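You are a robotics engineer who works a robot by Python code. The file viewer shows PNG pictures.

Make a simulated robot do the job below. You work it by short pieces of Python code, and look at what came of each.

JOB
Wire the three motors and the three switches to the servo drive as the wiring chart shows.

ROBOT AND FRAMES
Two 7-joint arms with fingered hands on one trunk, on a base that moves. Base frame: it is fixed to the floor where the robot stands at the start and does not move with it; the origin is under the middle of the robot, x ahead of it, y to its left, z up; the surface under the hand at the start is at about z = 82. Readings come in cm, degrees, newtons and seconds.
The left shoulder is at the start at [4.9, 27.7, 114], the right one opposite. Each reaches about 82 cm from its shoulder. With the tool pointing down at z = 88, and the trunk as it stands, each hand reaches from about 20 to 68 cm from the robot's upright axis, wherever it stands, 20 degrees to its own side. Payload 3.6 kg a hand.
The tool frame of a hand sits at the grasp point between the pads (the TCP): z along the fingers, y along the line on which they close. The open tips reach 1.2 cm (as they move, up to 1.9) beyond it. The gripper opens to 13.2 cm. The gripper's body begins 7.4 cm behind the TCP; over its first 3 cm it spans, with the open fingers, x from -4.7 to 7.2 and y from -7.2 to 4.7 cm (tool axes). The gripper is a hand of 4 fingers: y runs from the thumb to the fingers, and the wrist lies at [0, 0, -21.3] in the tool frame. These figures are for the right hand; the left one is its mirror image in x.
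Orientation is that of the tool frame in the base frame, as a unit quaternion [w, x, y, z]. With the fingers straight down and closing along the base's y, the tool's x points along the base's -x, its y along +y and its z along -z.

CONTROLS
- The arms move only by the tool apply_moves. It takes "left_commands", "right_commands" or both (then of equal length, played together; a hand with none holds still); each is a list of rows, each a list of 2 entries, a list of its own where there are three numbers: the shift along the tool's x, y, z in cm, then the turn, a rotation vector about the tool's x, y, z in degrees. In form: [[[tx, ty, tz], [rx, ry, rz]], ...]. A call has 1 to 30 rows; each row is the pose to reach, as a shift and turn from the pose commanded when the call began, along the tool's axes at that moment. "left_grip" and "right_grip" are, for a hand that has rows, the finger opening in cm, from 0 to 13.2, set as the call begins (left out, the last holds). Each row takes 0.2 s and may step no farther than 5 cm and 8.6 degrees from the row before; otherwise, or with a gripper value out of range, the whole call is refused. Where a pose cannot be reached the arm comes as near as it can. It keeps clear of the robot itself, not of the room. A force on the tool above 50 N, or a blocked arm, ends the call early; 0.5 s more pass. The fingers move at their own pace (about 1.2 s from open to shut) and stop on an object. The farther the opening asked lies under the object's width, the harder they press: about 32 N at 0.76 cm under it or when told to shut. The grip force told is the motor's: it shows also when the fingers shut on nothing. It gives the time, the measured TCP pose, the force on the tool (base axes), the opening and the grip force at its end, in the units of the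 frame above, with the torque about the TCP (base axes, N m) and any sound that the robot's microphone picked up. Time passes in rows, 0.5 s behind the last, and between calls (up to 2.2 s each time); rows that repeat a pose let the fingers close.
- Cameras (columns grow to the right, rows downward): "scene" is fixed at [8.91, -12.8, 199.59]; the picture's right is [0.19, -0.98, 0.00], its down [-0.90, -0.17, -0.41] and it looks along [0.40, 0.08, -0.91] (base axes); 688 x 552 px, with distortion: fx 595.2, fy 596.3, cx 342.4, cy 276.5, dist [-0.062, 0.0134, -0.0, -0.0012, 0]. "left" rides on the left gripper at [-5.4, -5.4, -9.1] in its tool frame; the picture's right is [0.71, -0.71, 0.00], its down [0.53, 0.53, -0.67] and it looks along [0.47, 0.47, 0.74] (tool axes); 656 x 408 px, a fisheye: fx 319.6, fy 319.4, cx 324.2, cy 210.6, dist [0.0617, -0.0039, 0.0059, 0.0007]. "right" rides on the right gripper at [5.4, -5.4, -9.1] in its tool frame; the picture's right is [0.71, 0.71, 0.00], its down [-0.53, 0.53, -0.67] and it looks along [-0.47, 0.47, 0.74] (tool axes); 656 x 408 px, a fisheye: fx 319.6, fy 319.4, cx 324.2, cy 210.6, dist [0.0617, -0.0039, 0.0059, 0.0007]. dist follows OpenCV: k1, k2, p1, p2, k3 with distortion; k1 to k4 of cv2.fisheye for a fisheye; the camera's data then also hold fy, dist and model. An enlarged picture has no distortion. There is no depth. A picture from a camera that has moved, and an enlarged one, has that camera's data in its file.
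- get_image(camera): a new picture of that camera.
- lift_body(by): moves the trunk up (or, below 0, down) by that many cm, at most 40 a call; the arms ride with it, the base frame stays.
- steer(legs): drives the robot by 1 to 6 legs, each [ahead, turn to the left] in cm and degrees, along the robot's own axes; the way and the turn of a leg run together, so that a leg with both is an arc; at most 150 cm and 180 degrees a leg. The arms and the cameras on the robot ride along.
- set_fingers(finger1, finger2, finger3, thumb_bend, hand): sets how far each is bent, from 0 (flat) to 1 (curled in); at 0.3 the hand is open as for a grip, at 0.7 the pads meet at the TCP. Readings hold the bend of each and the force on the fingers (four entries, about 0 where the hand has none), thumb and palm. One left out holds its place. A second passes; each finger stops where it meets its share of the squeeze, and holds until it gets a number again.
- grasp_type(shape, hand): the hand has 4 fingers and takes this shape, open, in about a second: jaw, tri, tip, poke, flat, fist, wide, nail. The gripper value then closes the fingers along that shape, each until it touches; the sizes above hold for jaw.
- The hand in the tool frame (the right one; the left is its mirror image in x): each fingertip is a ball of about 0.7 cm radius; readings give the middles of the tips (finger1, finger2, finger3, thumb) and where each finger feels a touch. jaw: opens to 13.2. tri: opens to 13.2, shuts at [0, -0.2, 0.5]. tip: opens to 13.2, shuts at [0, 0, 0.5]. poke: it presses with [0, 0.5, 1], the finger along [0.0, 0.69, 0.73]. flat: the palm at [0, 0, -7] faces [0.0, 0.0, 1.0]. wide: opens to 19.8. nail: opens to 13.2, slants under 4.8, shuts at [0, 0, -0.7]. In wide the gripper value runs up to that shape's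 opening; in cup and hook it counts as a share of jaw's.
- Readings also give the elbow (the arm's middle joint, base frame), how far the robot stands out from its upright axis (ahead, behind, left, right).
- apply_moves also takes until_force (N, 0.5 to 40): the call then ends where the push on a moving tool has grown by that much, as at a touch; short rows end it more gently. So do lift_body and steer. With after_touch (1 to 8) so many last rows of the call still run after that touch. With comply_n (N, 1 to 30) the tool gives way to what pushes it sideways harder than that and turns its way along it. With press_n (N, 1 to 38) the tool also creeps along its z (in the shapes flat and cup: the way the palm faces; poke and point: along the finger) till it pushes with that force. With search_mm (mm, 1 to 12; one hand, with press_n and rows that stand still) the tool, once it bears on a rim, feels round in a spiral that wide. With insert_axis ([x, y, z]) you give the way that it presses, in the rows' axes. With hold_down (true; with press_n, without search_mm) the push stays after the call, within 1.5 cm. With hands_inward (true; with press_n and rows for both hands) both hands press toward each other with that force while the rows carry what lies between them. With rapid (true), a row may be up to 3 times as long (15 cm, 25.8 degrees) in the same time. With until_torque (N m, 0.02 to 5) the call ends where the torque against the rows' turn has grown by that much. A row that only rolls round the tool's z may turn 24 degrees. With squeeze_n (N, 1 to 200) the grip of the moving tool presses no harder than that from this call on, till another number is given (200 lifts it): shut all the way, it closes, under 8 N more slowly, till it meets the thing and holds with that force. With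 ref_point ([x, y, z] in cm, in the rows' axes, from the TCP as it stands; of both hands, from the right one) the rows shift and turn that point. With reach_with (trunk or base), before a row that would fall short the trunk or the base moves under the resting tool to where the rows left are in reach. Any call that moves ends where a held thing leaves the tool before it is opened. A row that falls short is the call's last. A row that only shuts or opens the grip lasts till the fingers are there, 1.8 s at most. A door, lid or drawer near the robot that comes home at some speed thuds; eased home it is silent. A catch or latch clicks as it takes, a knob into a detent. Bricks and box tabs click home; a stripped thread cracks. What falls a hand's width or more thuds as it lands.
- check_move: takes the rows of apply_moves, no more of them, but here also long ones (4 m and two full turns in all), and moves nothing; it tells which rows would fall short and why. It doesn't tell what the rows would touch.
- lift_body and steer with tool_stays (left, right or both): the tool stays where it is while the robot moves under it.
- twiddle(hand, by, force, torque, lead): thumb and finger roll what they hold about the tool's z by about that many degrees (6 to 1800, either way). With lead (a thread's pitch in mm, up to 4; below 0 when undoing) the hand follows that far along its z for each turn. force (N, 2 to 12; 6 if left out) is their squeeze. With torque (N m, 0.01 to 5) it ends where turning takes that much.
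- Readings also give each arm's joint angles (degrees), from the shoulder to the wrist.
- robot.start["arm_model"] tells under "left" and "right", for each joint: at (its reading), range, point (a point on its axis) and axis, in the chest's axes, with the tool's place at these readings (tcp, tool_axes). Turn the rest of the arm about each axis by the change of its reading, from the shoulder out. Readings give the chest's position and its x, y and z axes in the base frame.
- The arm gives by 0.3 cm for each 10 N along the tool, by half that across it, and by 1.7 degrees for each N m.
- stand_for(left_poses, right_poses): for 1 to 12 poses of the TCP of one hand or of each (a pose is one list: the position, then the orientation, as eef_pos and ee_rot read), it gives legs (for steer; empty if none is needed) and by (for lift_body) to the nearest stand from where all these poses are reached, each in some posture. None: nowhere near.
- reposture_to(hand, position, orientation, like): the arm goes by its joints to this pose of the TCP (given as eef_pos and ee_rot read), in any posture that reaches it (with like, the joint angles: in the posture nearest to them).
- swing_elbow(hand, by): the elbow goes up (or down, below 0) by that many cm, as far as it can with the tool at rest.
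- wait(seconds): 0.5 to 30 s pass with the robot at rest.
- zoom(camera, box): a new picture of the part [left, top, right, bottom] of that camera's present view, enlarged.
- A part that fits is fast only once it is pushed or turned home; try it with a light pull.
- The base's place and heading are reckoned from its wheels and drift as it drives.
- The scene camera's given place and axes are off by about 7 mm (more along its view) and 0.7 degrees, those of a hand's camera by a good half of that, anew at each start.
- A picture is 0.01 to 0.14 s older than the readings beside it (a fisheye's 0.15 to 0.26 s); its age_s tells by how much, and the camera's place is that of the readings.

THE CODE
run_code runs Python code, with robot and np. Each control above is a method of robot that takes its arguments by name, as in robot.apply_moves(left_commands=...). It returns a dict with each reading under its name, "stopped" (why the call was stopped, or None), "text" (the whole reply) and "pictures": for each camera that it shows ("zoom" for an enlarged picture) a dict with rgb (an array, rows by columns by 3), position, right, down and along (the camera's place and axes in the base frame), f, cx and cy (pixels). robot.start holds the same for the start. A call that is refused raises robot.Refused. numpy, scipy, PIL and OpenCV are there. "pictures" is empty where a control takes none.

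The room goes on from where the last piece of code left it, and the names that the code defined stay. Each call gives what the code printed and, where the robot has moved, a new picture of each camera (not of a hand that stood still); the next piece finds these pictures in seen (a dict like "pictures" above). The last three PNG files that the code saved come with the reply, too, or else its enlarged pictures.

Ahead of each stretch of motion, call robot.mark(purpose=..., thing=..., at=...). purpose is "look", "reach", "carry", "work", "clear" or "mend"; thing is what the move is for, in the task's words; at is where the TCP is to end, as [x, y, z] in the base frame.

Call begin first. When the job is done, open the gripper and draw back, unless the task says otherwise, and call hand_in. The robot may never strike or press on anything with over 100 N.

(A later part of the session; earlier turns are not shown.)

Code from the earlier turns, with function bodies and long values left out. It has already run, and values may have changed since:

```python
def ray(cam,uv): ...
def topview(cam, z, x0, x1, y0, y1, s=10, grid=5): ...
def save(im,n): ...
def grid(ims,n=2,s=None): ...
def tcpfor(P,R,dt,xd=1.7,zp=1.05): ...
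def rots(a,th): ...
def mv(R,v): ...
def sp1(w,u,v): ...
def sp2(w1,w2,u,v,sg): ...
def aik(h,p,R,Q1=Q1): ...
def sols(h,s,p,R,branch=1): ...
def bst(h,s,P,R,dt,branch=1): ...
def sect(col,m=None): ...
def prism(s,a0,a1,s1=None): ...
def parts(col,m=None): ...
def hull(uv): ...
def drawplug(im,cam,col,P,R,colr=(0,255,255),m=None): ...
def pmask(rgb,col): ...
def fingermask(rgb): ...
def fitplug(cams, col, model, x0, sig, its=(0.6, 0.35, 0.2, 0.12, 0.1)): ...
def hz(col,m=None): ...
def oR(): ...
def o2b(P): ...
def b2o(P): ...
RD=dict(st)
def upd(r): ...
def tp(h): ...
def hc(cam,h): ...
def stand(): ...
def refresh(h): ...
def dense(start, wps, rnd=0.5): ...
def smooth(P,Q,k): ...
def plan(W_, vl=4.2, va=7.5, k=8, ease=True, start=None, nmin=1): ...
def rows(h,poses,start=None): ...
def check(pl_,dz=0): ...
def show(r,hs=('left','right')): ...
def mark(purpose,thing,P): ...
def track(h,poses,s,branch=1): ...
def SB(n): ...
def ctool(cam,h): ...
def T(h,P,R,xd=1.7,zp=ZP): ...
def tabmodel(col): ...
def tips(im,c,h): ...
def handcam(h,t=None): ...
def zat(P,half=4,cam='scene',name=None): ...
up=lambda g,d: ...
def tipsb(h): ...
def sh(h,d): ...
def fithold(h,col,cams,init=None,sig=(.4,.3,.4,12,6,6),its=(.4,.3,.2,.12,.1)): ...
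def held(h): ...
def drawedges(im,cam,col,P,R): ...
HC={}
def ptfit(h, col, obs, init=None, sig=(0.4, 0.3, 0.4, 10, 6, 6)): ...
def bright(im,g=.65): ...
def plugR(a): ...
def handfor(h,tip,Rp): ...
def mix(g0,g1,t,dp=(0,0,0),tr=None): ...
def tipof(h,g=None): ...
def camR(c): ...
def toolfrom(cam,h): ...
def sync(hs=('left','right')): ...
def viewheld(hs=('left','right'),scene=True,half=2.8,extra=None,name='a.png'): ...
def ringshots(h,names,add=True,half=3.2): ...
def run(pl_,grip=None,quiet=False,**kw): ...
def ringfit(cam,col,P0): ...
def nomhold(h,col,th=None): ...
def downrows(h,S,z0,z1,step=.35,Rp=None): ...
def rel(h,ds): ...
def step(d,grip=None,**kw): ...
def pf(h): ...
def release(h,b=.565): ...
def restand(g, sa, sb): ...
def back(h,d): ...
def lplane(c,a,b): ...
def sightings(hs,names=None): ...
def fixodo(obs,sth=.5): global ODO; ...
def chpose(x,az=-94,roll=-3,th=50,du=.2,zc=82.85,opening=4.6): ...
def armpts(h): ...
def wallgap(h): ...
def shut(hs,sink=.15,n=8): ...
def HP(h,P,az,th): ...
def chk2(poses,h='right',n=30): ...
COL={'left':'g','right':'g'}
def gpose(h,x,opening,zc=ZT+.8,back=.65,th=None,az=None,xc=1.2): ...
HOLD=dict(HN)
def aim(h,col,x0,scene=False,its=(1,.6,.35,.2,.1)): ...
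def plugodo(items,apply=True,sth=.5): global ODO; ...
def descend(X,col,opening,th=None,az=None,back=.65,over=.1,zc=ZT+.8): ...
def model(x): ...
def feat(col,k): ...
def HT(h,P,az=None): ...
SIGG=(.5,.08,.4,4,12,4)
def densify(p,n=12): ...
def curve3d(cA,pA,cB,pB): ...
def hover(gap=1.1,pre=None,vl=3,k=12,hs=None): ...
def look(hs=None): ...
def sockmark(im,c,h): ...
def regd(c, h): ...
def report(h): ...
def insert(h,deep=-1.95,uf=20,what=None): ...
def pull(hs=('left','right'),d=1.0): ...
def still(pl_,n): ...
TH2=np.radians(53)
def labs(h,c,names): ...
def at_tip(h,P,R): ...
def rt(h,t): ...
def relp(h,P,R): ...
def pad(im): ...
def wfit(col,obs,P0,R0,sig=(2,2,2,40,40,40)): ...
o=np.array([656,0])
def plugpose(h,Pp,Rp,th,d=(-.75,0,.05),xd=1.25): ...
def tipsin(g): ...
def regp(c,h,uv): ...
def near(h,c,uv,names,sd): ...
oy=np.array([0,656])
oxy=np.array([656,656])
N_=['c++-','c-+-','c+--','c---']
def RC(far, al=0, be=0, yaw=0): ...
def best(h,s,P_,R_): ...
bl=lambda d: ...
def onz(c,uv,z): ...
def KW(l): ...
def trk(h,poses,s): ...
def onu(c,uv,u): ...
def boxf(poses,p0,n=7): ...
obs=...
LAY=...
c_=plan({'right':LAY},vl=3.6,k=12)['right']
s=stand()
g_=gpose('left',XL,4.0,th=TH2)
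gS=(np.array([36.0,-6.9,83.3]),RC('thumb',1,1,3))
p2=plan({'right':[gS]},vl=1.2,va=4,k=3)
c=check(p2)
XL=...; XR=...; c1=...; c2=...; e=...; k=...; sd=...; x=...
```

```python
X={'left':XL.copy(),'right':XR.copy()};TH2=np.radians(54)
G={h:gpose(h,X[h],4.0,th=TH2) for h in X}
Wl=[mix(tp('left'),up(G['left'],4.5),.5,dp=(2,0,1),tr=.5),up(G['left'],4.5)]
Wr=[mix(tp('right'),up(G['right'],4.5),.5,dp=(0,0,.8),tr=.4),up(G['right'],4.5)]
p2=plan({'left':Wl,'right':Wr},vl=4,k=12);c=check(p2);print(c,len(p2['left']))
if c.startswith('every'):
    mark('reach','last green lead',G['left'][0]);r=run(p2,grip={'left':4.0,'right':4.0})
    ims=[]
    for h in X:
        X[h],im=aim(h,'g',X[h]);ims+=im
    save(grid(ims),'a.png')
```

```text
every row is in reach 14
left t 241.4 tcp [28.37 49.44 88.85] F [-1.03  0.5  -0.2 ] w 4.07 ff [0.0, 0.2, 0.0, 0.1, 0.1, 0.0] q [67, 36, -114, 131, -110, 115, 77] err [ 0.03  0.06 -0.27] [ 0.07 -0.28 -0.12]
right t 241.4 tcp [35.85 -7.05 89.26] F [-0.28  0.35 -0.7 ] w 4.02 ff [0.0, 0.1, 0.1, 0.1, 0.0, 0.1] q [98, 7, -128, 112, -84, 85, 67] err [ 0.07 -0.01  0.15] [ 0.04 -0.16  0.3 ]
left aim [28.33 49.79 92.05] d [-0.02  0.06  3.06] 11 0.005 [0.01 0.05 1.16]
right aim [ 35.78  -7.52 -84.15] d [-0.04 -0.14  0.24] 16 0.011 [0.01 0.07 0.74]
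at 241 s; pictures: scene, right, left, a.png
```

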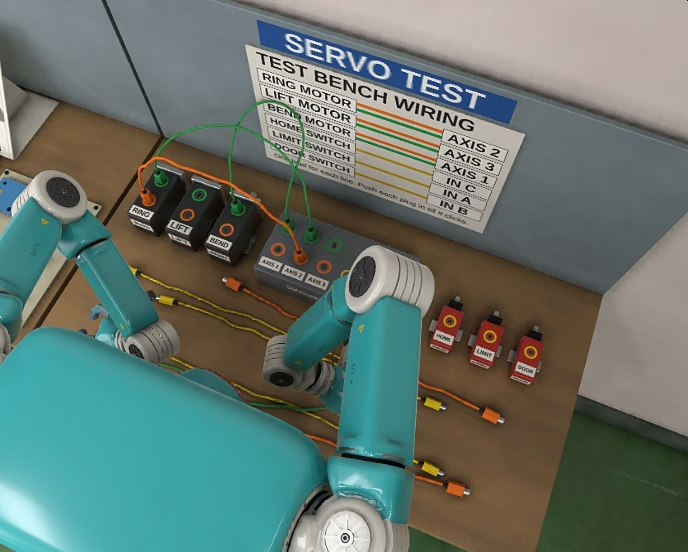

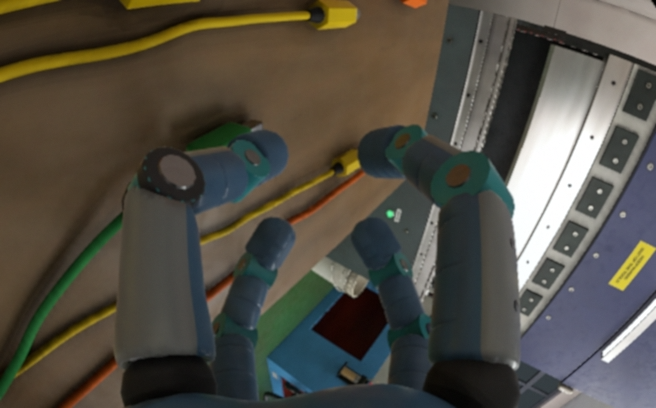

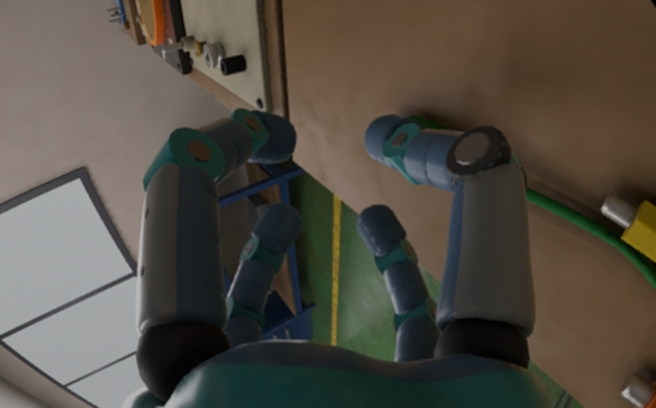

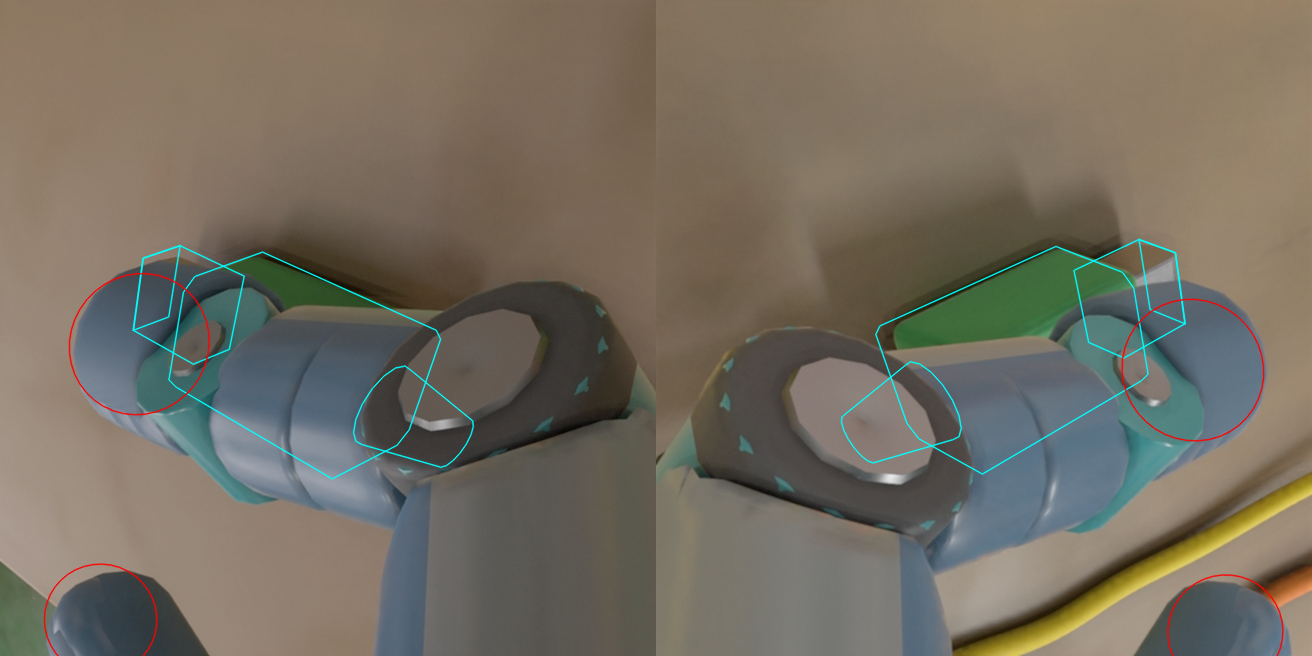

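```python
X['left'][2]=90.5
G={h:gpose(h,X[h],4.0,th=TH2) for h in X}
c=check(plan({h:[up(G[h],3),up(G[h],-.1)] for h in X},vl=.62,k=5));print(c)
if c.startswith('every'): X=descend(X,'g',4.0,th=TH2)
```

```text
every row is in reach
right_touch [None, None, [-3.1, -0.38, 0.89], [-0.33, -2.79, 1.27]]
left t 243.9 tcp [28.22 49.39 84.68] F [0.94 0.41 0.  ] w 4.07 ff [0.1, 0.1, 0.0, 0.0, 0.0, 0.0] q [71, 30, -124, 123, -109, 103, 78] err [-0.12 -0.05  0.16] [0.03 0.05 0.26]
right t 243.9 tcp [35.68 -7.24 84.6 ] F [1.12 0.96 2.6 ] w 3.99 ff [0.0, 0.1, 2.1, 0.0, 1.2, 0.1] q [92, 4, -132, 105, -87, 84, 66] err [-0.06 -0.06  0.08] [ 0.05 -0.19  0.07]
left aim [28.33 49.89 97.41] d [0.   0.11 6.91] 10 0.012 [0.02 0.03 0.92]
left tips z [82.85 82.85] along -1.12 lateral 0.25
right aim [ 35.85  -7.66 -82.26] d [ 0.07 -0.14  1.89] 16 0.01 [0.01 0.03 1.07]
right tips z [82.79 82.85] along -1.13 lateral -0.14
at 244 s; pictures: scene, right, left, a.png
```

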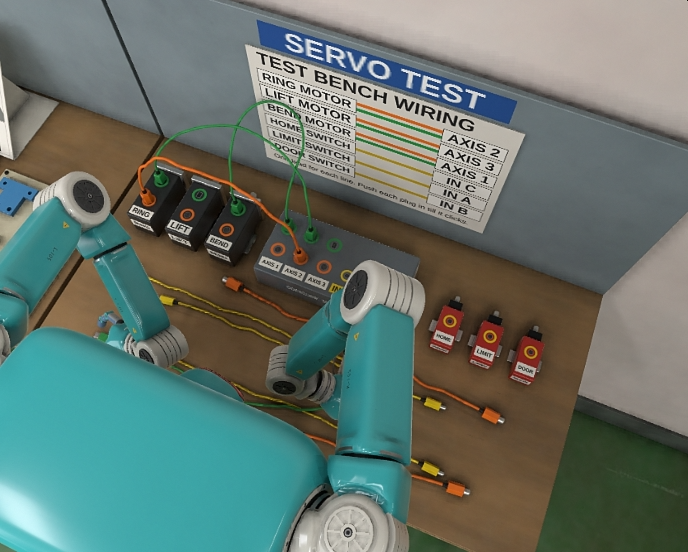

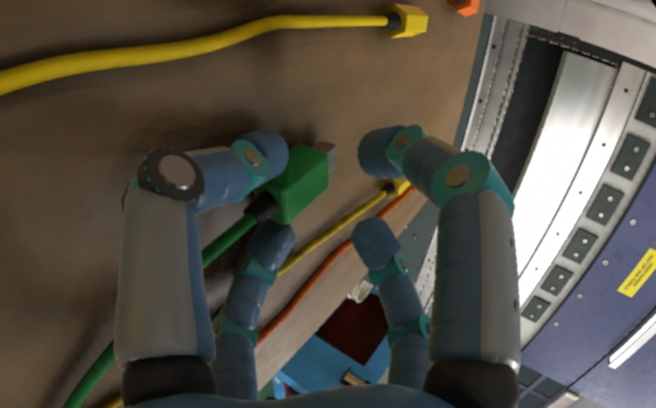

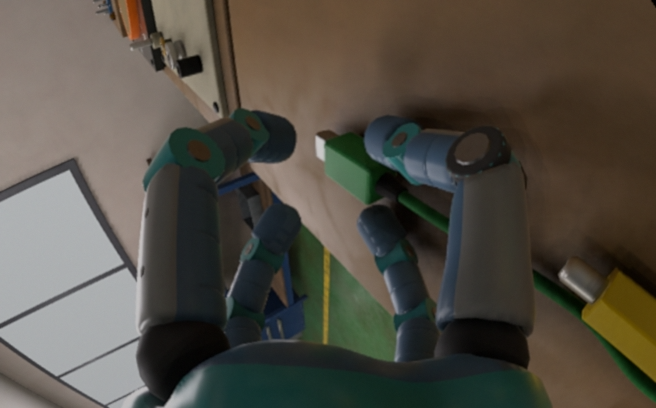

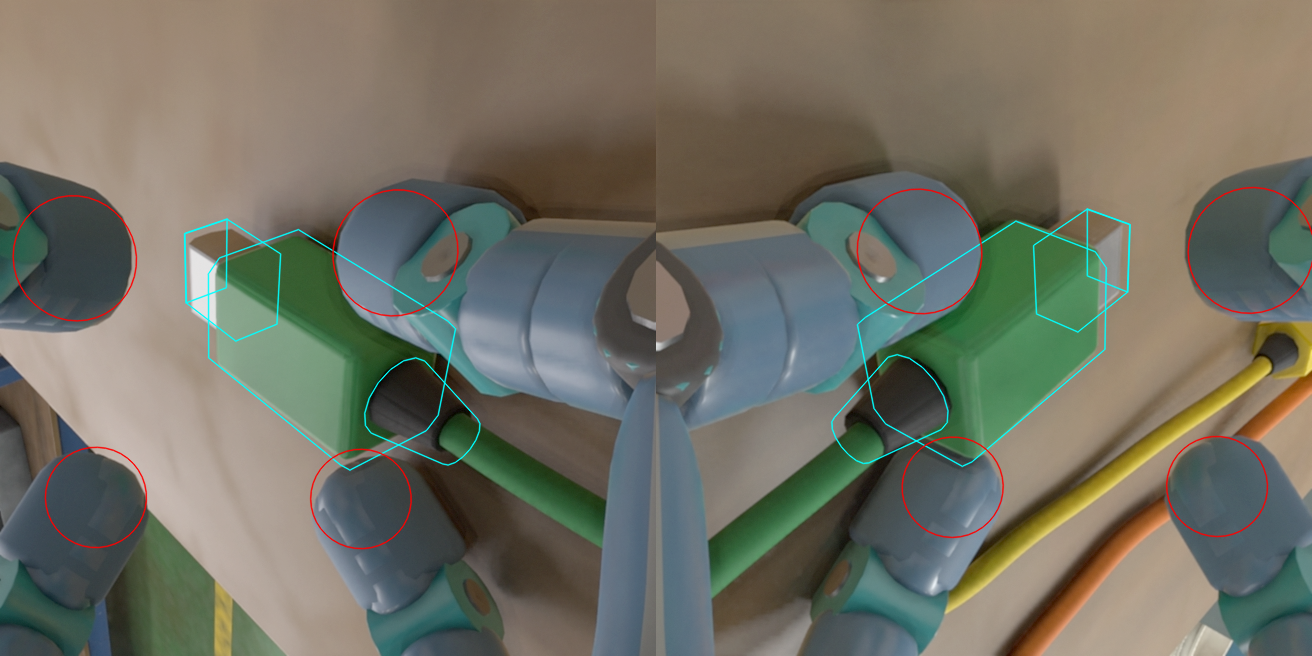

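```python
dl=[[.1,.2,-.25],[.1,.2,-.35],[.1,.2,-.45]]+[[.1,.2,-.52]]*5
dr=[[.08,-.2,-.03],[.08,-.2,-.1],[.08,-.2,-.2]]+[[.08,-.2,-.28]]*5
r=step({'left':dl,'right':dr},grip={'left':1.0,'right':1.0})
for k in range(2):
    if all(sorted(RD[h+'_finger forces'])[-2]>12 for h in X): break
    r=upd(robot.wait(seconds=.6));sync(list(X));print('waited',[RD[h+'_finger forces'] for h in X])
for h in X:
    print(h,RD[h+'_fingertips'],RD.get(h+'_touch'));COL[h]='g';HOLD[h]=nomhold(h,'g',TH2)
viewheld(scene=False)
```

```text
left_mean force [0.18, 0.47, 0.48]
right_mean force [-0.01, 0.39, 0.26]
left t 245.6 tcp [28.38 49.52 84.15] F [0.3  0.98 0.1 ] w 2.55 ff [0.0, 0.0, 39.6, 0.1, 39.7, 0.0]
right t 245.6 tcp [35.86 -7.38 84.27] F [ 0.33 -1.05  0.6 ] w 2.65 ff [0.0, 0.0, 37.8, 0.0, 38.5, 0.0]
left [[-0.51, -0.02, -0.35], [0.02, 0.35, -0.19], [1.81, -0.02, 0.52], [-0.08, -1.56, 0.28]] [None, None, [1.62, -0.18, 0.59], [0.3, -1.42, 0.37]]
right [[0.39, -0.04, -0.28], [-0.04, 0.46, -0.31], [-1.82, 0.01, 0.44], [0.02, -1.61, 0.35]] [None, None, [-1.6, -0.22, 0.64], [-0.14, -1.44, 0.42]]
at 246 s; pictures: scene, right, left, a.png
```

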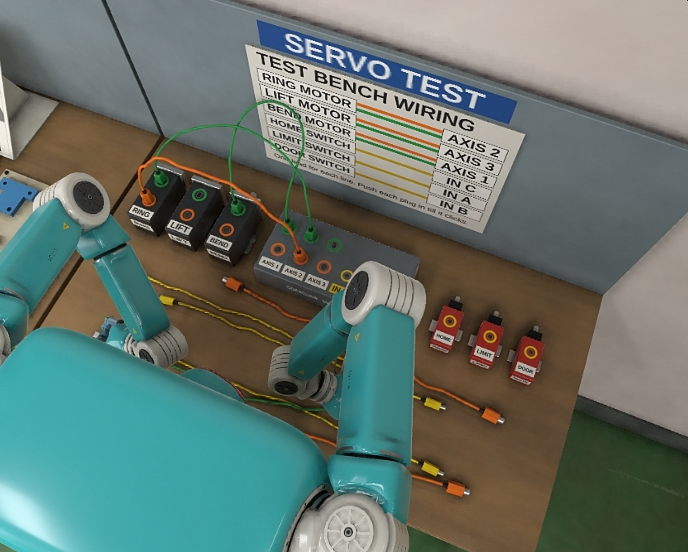

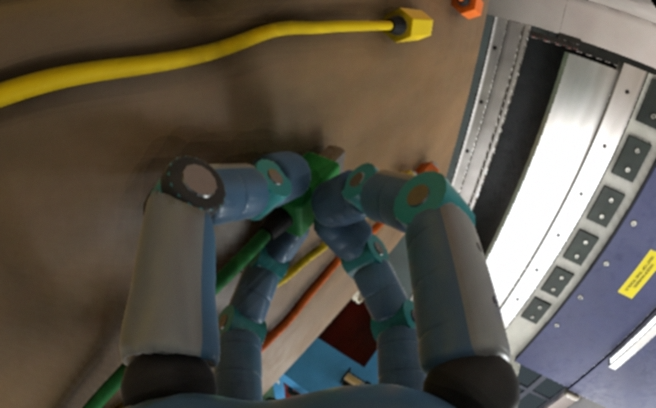

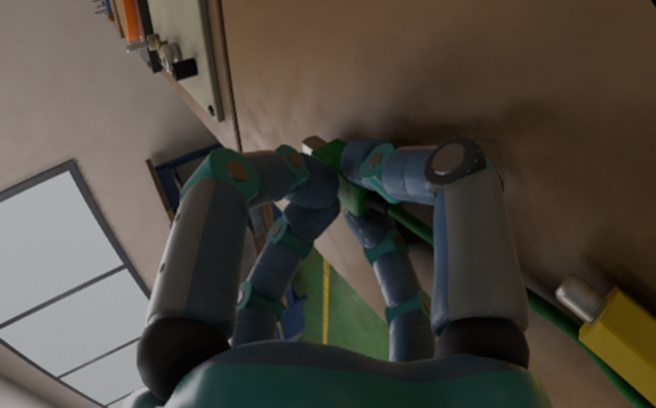

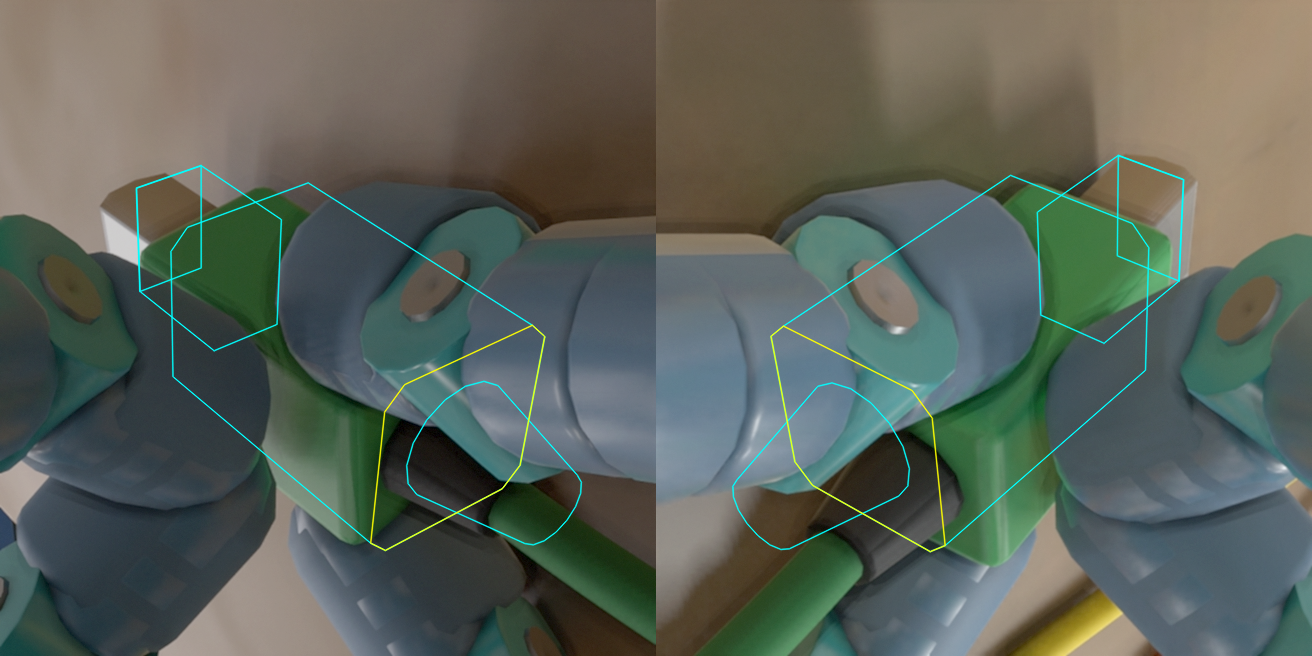

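```python
TG={'left':'LIFTg','right':'A3g'};AZ={'left':-90,'right':90}
mark('carry','green lead of the LIFT motor',SB('LIFTg')+[0,0,3])
r=step({'left':[[0.1,-.1,.8],[.4,-.3,2.2],[.9,-.6,4]],'right':[[0,.1,.8],[0,.3,2.2],[0,.6,4]]})
for h in X: print(h,RD[h+'_fingertips'])
viewheld(scene=False)
save(grid([bright(HC[h][1]['rgb']) for h in ('left','right')]),'a.png')
```

```text
left t 246.7 tcp [29.21 49.23 87.9 ] F [0.62 0.44 0.2 ] w 2.55 ff [0.0, 0.0, 38.9, 0.0, 39.0, 0.0]
right t 246.7 tcp [35.84 -6.79 88.23] F [-0.91 -0.5  -0.9 ] w 2.65 ff [0.0, 0.0, 37.0, 0.0, 37.7, 0.0]
left [[-0.51, -0.02, -0.35], [0.02, 0.35, -0.19], [1.81, -0.02, 0.52], [-0.08, -1.56, 0.28]]
right [[0.39, -0.04, -0.28], [-0.04, 0.46, -0.31], [-1.82, 0.01, 0.44], [0.02, -1.61, 0.35]]
at 247 s; pictures: scene, right, left, a.png
```

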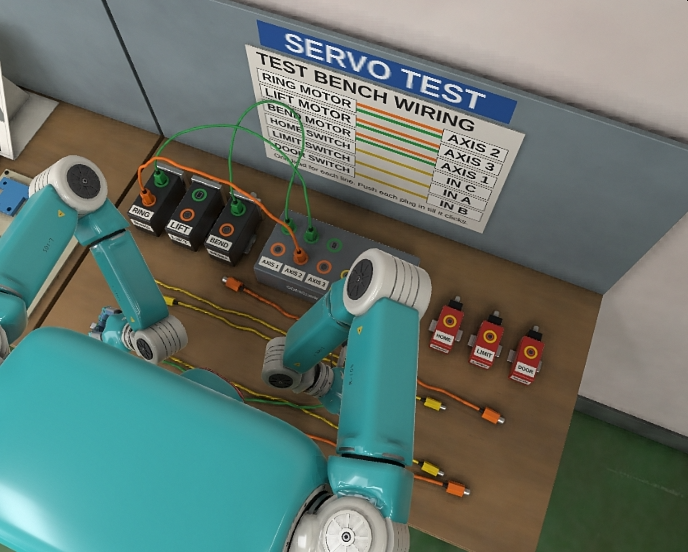

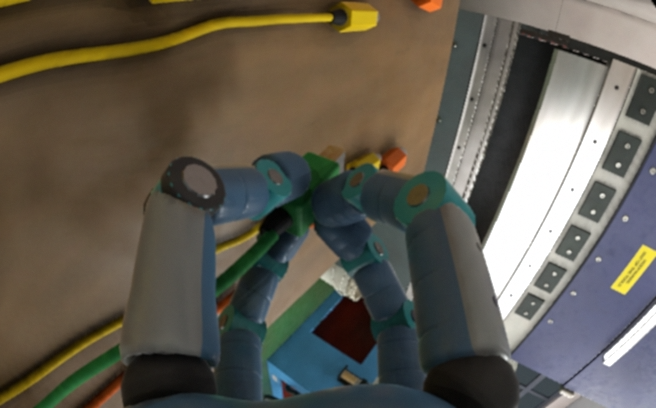

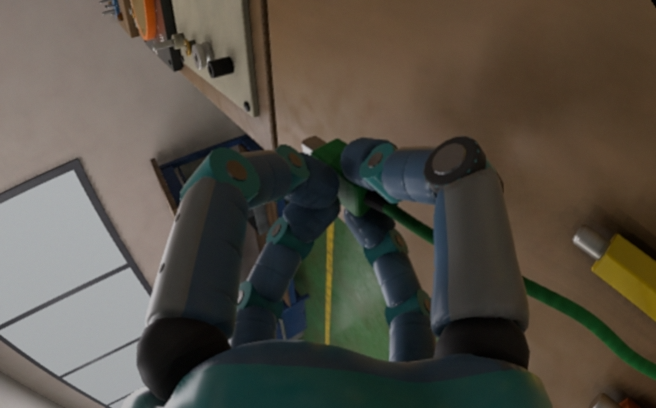

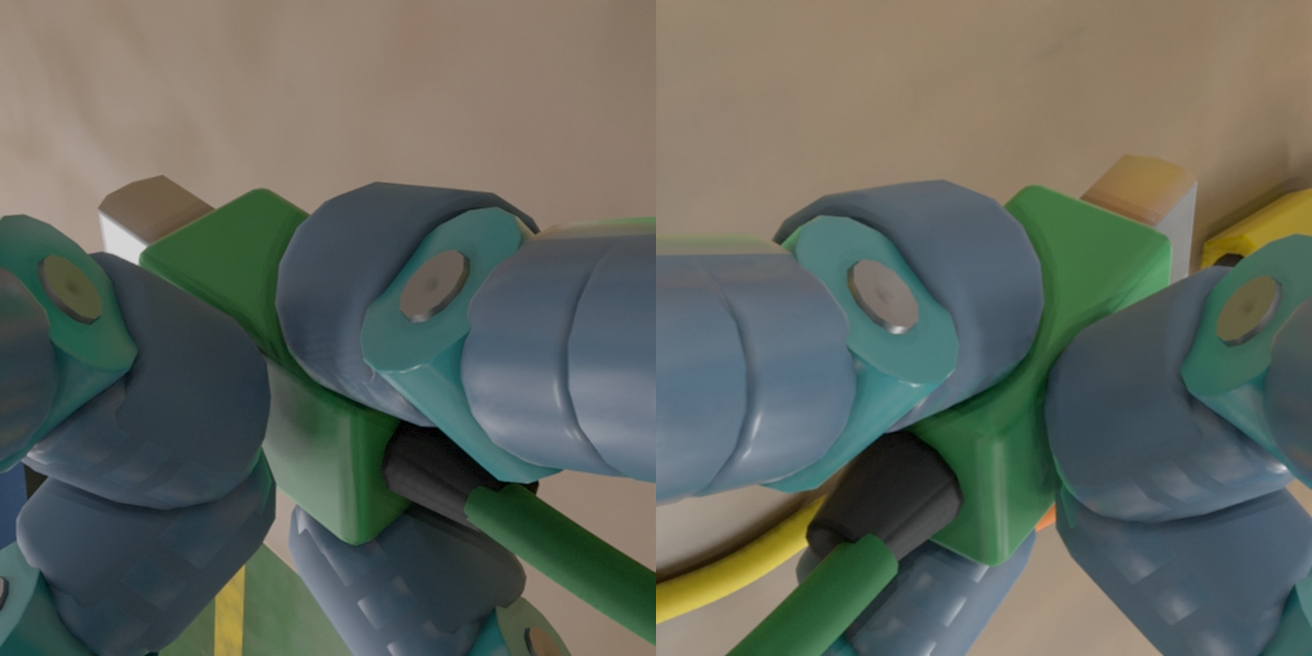

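```python
cl,cr=HC['left'][1],HC['right'][1]
HOLD['left']=ptfit('left','g',[(cl,'c+-+',(142,258),.04),(cl,'c-++',(355,541),.04),(cl,'c+--',(260,190),.05),(cl,'q-+',(101,210),.04),(cl,'q--',(162,178),.05),(cl,'c--+',(350,425),.06),(cl,'rel',(500,500),.08)],init=nomhold('left','g',TH2),sig=SIGG)
HOLD['right']=ptfit('right','g',[(cr,'c+++',(1167,240)-o,.04),(cr,'c-++',(988,440)-o,.06),(cr,'c--+',(992,562)-o,.04),(cr,'c++-',(1032,187)-o,.05),(cr,'q++',(1193,181)-o,.04),(cr,'q+-',(1128,157)-o,.05),(cr,'rel',(845,552)-o,.08)],init=nomhold('right','g',TH2),sig=SIGG)
cA=zat((62,37,101),24);save(bright(cA['rgb']),'a.png')
```

```text
left fit [ 0.27  0.1   0.16 -7.04 -2.4   0.24] sd [0.08 0.07 0.06 1.72 0.85 0.99] res [0.05, 0.04, 0.1, 0.03, 0.02, 0.13, 0.14]
right fit [ 0.13 -0.07  0.31  3.36  4.77  2.49] sd [0.07 0.07 0.06 1.71 0.82 1.04] res [0.04, 0.07, 0.04, 0.1, 0.02, 0.01, 0.14]
at 247 s; pictures: a.png
```

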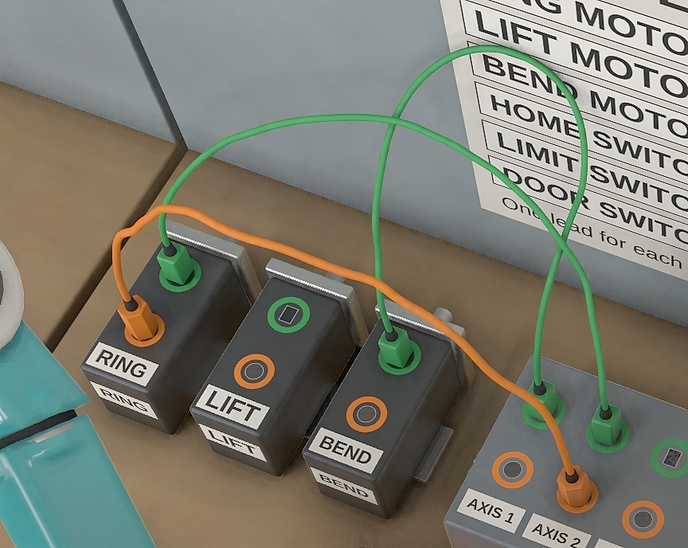

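```python
tr={'ringg':(63.45,[(166,240),(163,218),(170,195),(195,162),(230,140),(280,124),(335,118),(400,123),(450,143),(500,173),(545,218),(578,265),(595,320),(602,370),(604,403)]),
'bendg':(63.45,[(388,328),(380,295),(376,220),(384,160),(402,105),(440,62),(490,48),(535,62),(570,95),(584,145),(580,195),(560,250),(543,305),(537,350),(538,380)]),
'ringo':(58.05,[(127,297),(116,265),(119,236),(140,224),(165,209),(195,213),(230,233),(285,250),(330,270),(375,282),(420,315),(465,350),(500,382),(530,397),(552,425),(568,465)])}
def arch(c,u0,pts,lam):
    n=np.array([np.cos(np.radians(lam)),0,-np.sin(np.radians(lam))]);P0=np.array([u0,0,93.]);d_=ray(c,np.array(pts,float))
    return c['position']+d_*((P0-c['position'])@n/(d_@n))[:,None]
for k,(u0,pts) in tr.items():
    for lam in (-30,-20,-10,0,10,20,30,45):
        A_=arch(cA,u0,pts,lam);i=np.argmax(A_[:,2]);print(k,lam,round(np.linalg.norm(np.diff(A_,axis=0),axis=1).sum(),1),A_[i].round(1))
```

```text
ringg -30 7659.4 [-721.  -783.1 1451.7]
ringg -20 136.8 [ 41.8  13.5 152.6]
ringg -10 86.7 [ 57.1  25.6 128.8]
ringg 0 68.5 [ 63.4  30.6 119.1]
ringg 10 59.7 [ 67.1  33.4 113.5]
ringg 20 55.0 [ 69.5  35.4 109.7]
ringg 30 52.4 [ 71.4  36.8 106.8]
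ringg 45 50.7 [ 73.7  38.6 103.2]
bendg -30 4337.6 [-380.5 -245.1  862. ]
bendg -20 159.2 [ 37.7   5.5 163.7]
bendg -10 102.9 [ 55.2  15.9 140. ]
bendg 0 78.7 [ 63.4  20.9 128.8]
bendg 10 65.9 [ 68.5  24.  121.9]
bendg 20 58.6 [ 72.2  26.1 117. ]
bendg 30 54.4 [ 75.   27.9 113.1]
bendg 45 51.7 [ 78.6  30.  108.2]
ringo -30 449.8 [58.8 56.  91.7]
ringo -20 132.6 [ 37.6  20.2 149.1]
ringo -10 69.9 [ 53.6  38.9 118.3]
ringo 0 55.3 [ 58.   44.1 109.7]
ringo 10 49.7 [ 60.3  46.7 105.5]
ringo 20 47.1 [ 61.6  48.3 102.8]
ringo 30 45.9 [ 62.6  49.5 100.9]
ringo 45 45.4 [63.8 50.8 98.7]
at 247 s; pictures: none, as the robot has not moved
```

```python
g0={h:tp(h) for h in TG};gi={h:HT(h,SB(TG[h])) for h in TG}
PRE={'left':[at_tip('left',(41,53,101),rt('left',.45)),at_tip('left',(53,50,113.5),rt('left',.92)),HT('left',(62.7,47.5,113)),HT('left',(62.8,46,99))],
     'right':[at_tip('right',(44,-1,95),rt('right',.45)),at_tip('right',(54,7,103),rt('right',.92)),HT('right',(63,10.5,103)),HT('right',(63.5,12.6,95))]}
g={h:HT(h,SB(TG[h])+[0,0,1.1]) for h in TG}
p2=plan({h:PRE[h]+[g[h]] for h in TG},vl=3.5,k=10);print(check(p2),len(p2['left']))
print([round(float(np.linalg.norm(relp('left',*a)-relp('right',*b))),1) for a,b in zip(p2['left'],p2['right'])], np.linalg.norm(relp('left',*g0['left'])-relp('right',*g0['right'])))
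print(np.array([P_+R_@(HOLD['left'][0]+HOLD['left'][1]@feat('g','tip')) for P_,R_ in p2['left']]).round(1).tolist())
for h in TG: print(h,gi[h][1][:,2])
```

```text
every row is in reach 24
[51.8, 50.9, 49.8, 48.8, 48.0, 47.2, 46.5, 45.7, 45.0, 44.4, 43.9, 43.4, 42.7, 41.4, 39.9, 38.4, 37.2, 36.0, 35.0, 34.0, 33.1, 32.4, 32.0, 31.8] 52.345043999860344
[[29.9, 52.5, 87.7], [31.6, 52.7, 89.7], [33.6, 52.8, 92.0], [35.5, 52.9, 94.3], [37.5, 53.0, 96.7], [39.5, 53.0, 99.1], [41.4, 52.8, 101.3], [43.4, 52.4, 103.3], [45.3, 51.9, 105.3], [47.3, 51.5, 107.3], [49.2, 51.0, 109.3], [51.2, 50.5, 111.4], [53.5, 49.9, 112.9], [56.4, 49.1, 113.3], [59.5, 48.3, 113.1], [61.9, 47.6, 112.1], [62.7, 47.1, 109.7], [62.7, 46.8, 106.4], [62.8, 46.4, 103.2], [62.8, 46.1, 99.9], [63.0, 45.9, 96.6], [63.2, 45.7, 93.4], [63.3, 45.5, 91.1], [63.4, 45.5, 90.1]]
left [-0.07 -0.62 -0.78]
right [-0.07  0.52 -0.85]
at 247 s; pictures: scene
```

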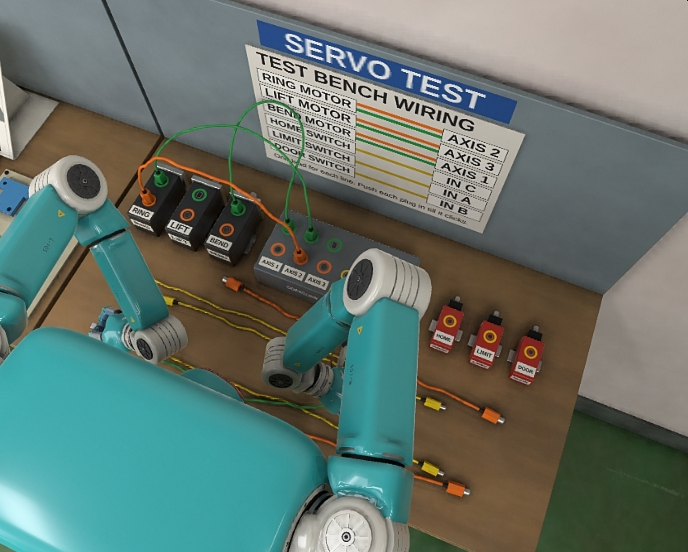

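```python
mark('carry','green lead of the LIFT motor',g['left'][0])
hover(1.1,pre=PRE,vl=3.5,k=10)
```

```text
every row is in reach 24
left_touch [None, None, [1.68, -0.14, 0.54], [0.31, -1.44, 0.5]]
right_touch [None, None, [-1.6, -0.24, 0.54], [-0.17, -1.41, 0.4]]
left t 252.0 tcp [63.87 46.34 93.4 ] F [ 0.55 -0.19  0.3 ] w 2.46 ff [0.0, 0.0, 41.4, 0.0, 41.4, 0.1] q [72, 52, -93, 50, -34, 70, -59] err [ 0.16 -0.43  0.12] [ 0.13  0.45 -0.16]
right t 252.0 tcp [63.78 12.37 93.14] F [0.15 0.24 0.3 ] w 2.65 ff [0.0, 0.1, 38.2, 0.0, 37.6, 0.0] q [79, 27, -88, 57, -58, 56, -16] err [ 0.04 -0.15 -0.04] [-0.16  0.2  -0.53]
left LIFTg ring (array([63.54, 45.67, 89.04]), np.float64(1.550895146525908), 45) model [63.4  45.46 89.04] tip-ring [-0.01 -0.64  1.22] axis [-0.01  0.   -1.  ] [-1.    0.    0.01]
right A3g ring (array([63.27, 13.75, 88.96]), np.float64(1.6006313442746172), 54) model [63.51 13.67 88.96] tip-ring [ 0.29 -0.23  1.06] axis [-0. -0. -1.] [ 1.   -0.01 -0.  ]
at 252 s; pictures: scene, right, left, a.png
```

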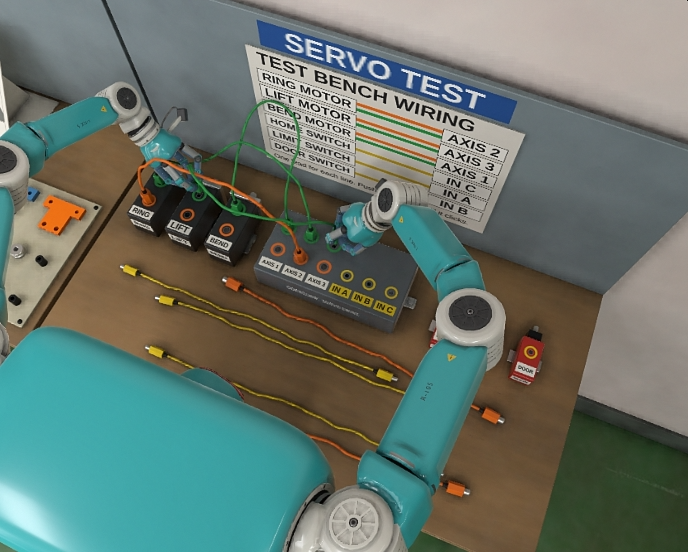

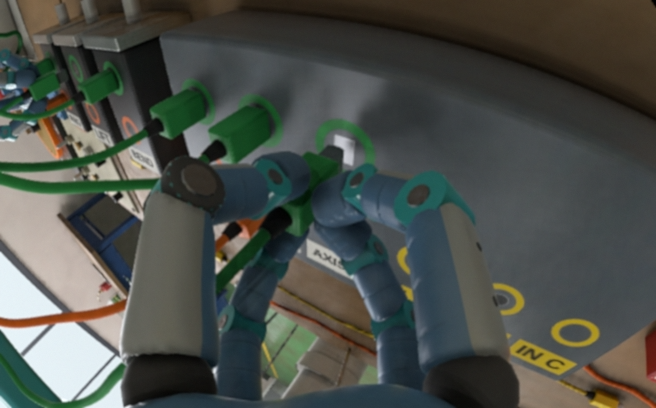

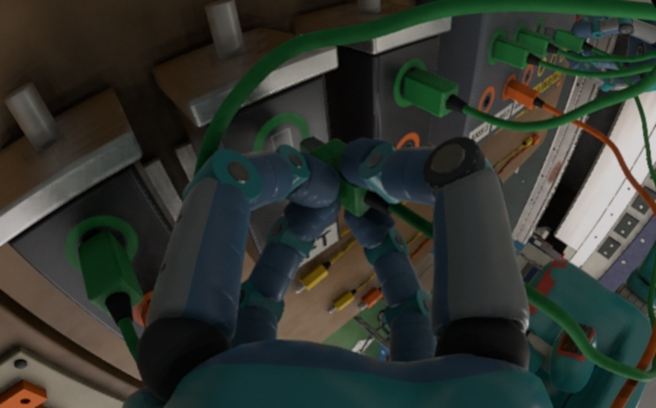

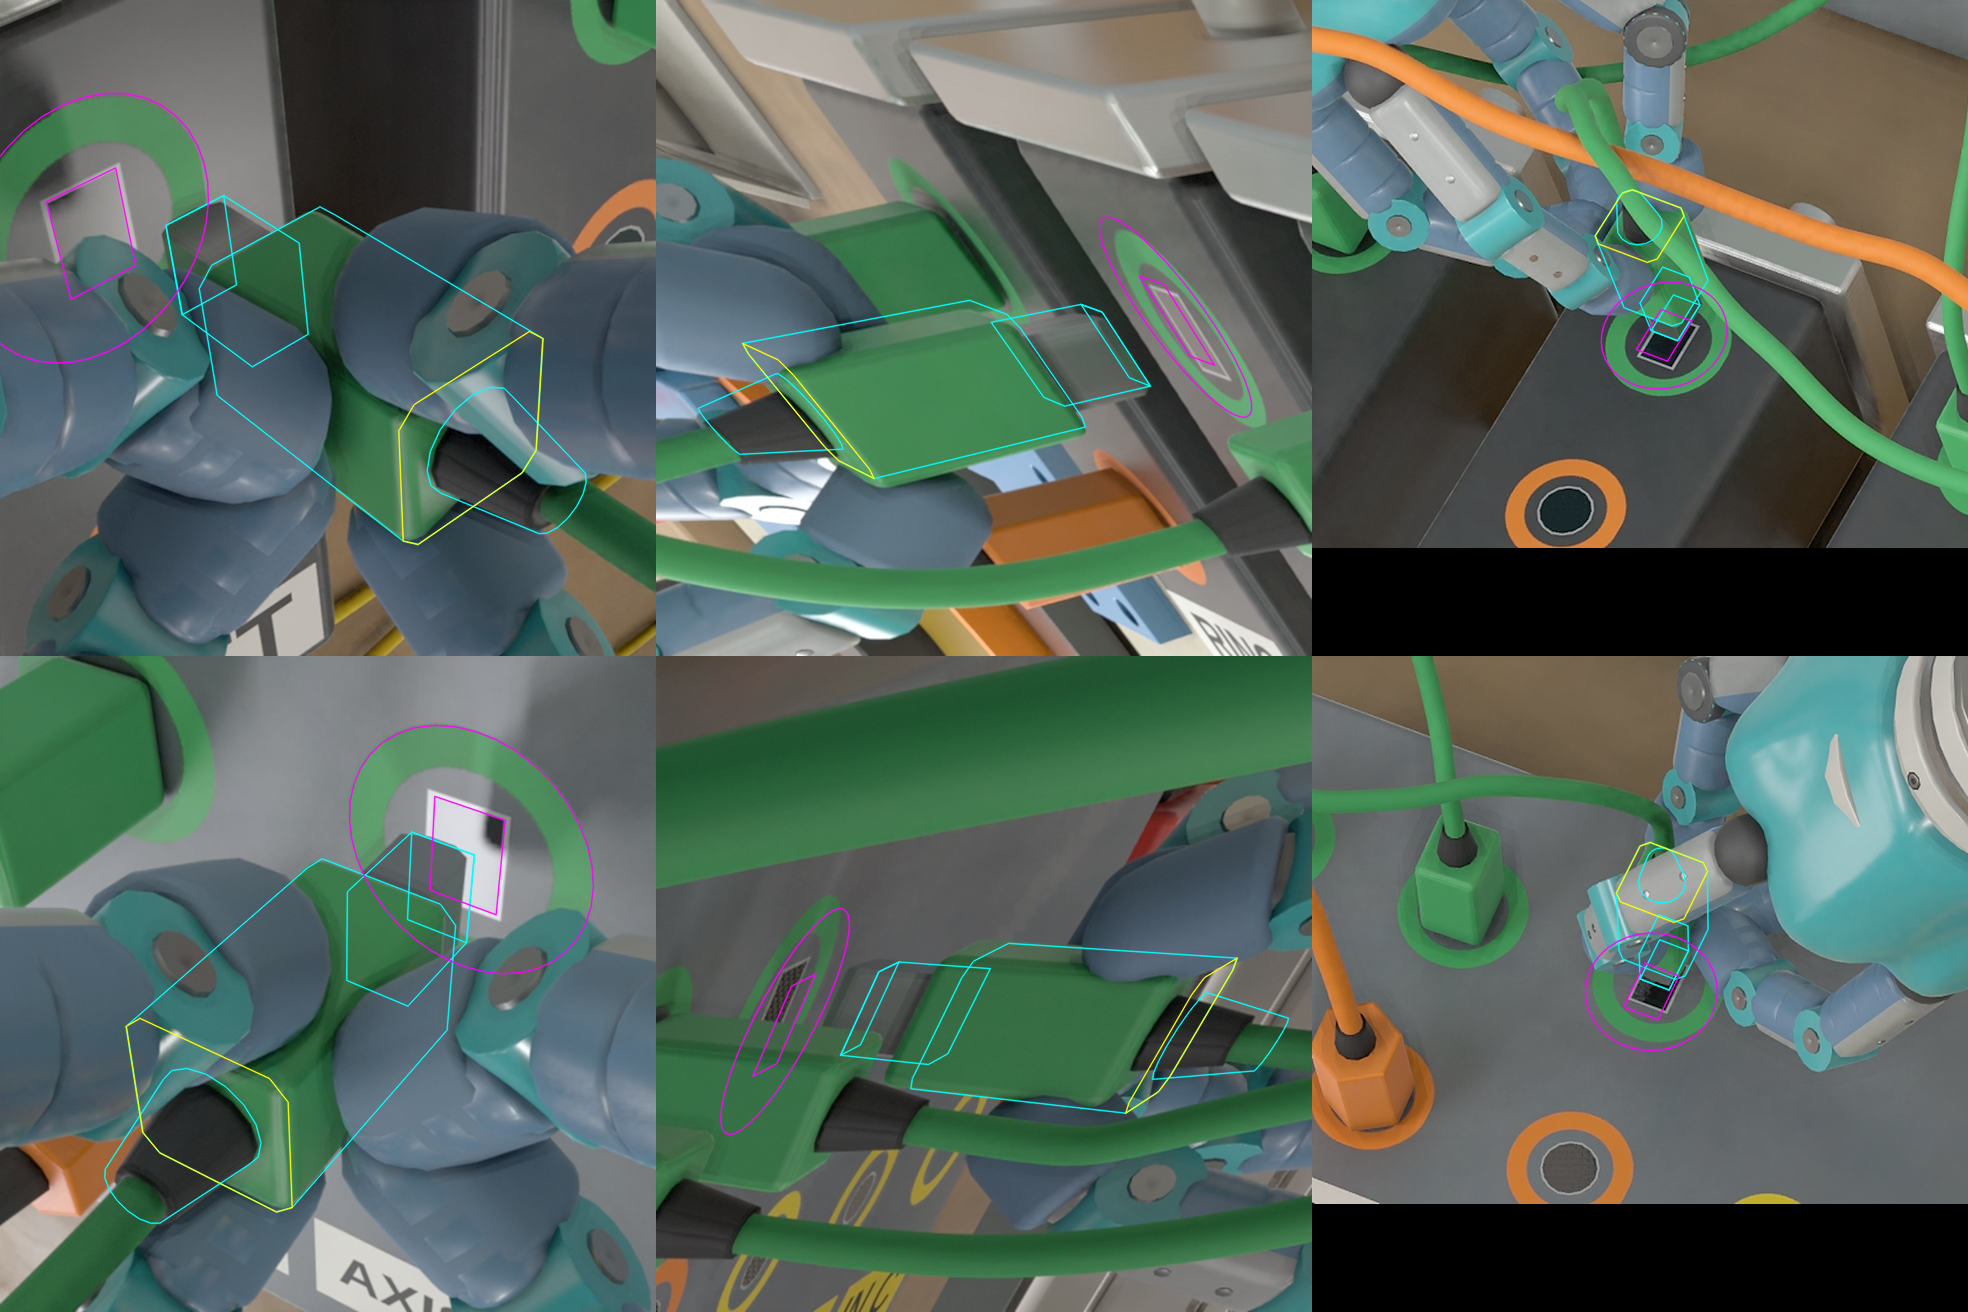

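```python
cl=HC['left'][1];cx=regp(HC['left'][2],'left',(1186,333)-o)
obs=[(cl,'c+-+',(205,272),.07),(cl,'c-++',(408,541),.04),(cl,'c+--',(318,212),.05),(cl,'q-+',(168,230),.05),(cl,'q--',(218,201),.05),(cl,'c--+',(405,425),.07)]
obs+=[near('left',cx,np.array(u)-o,N_,.08) for u in ((1083,432),(882,485),(1000,325),(790,372))]+[near('left',cx,np.array(u)-o,['q+-','q--'],.08) for u in ((1143,396),)]
print([x[1] for x in obs])
HOLD['left']=ptfit('left','g',obs,init=HOLD['left'],sig=(.2,.08,.15,4,4,3));report('left')
cr=HC['right'][1];cy=regp(HC['right'][2],'right',(776,1011)-oxy)
obs=[(cr,'c+++',(442,910)-oy,.05),(cr,'c-++',(283,1100)-oy,.07),(cr,'c--+',(283,1208)-oy,.04),(cr,'c++-',(316,864)-oy,.05),(cr,'q++',(467,856)-oy,.05),(cr,'q+-',(405,835)-oy,.05),(cr,'rel',(135,1180)-oy,.08)]
obs+=[near('right',cy,np.array(u)-oxy,N_,.1) for u in ((948,957),(888,1075),(1105,1100),(1170,980))]+[near('right',cy,np.array(u)-oxy,['q+-','q--'],.1) for u in ((860,968),)]
print([x[1] for x in obs])
HOLD['right']=ptfit('right','g',obs,init=HOLD['right'],sig=(.2,.08,.15,4,4,3));report('right')
ims=[]
for h,cs in (('left',(cl,cx)),('right',(cr,cy))):
    for c in cs:
        im=drawedges(bright(c['rgb']),c,'g',*held(h));sockmark(im,c,h);ims.append(pad(im))
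save(grid(ims,2),'a.png')
```

```text
shift [0.19 0.05 0.01]
['c+-+', 'c-++', 'c+--', 'q-+', 'q--', 'c--+', 'c++-', 'c-+-', 'c+--', 'c---', 'q+-']
left fit [-0.06 -0.06  0.07 -0.92 -1.15 -0.39] sd [0.03 0.03 0.03 1.72 0.78 0.77] res [0.1, 0.03, 0.07, 0.04, 0.02, 0.06, 0.02, 0.04, 0.11, 0.04, 0.05]
left tip-ring [ 0.07 -0.51  1.28] axis [-0.    0.02 -1.  ] [-1.   -0.01  0.  ]
shift [-0.19 -0.02  0.2 ]
['c+++', 'c-++', 'c--+', 'c++-', 'q++', 'q+-', 'rel', 'c++-', 'c+--', 'c---', 'c-+-', 'q+-']
right fit [ 0.1  -0.09 -0.08  0.76 -0.27  0.79] sd [0.03 0.03 0.03 1.73 0.76 0.83] res [0.06, 0.11, 0.05, 0.06, 0.02, 0.02, 0.09, 0.06, 0.07, 0.07, 0.04, 0.11]
right tip-ring [ 0.24 -0.16  0.96] axis [ 0.01 -0.01 -1.  ] [ 1.   -0.02  0.01]
at 252 s; pictures: a.png
```

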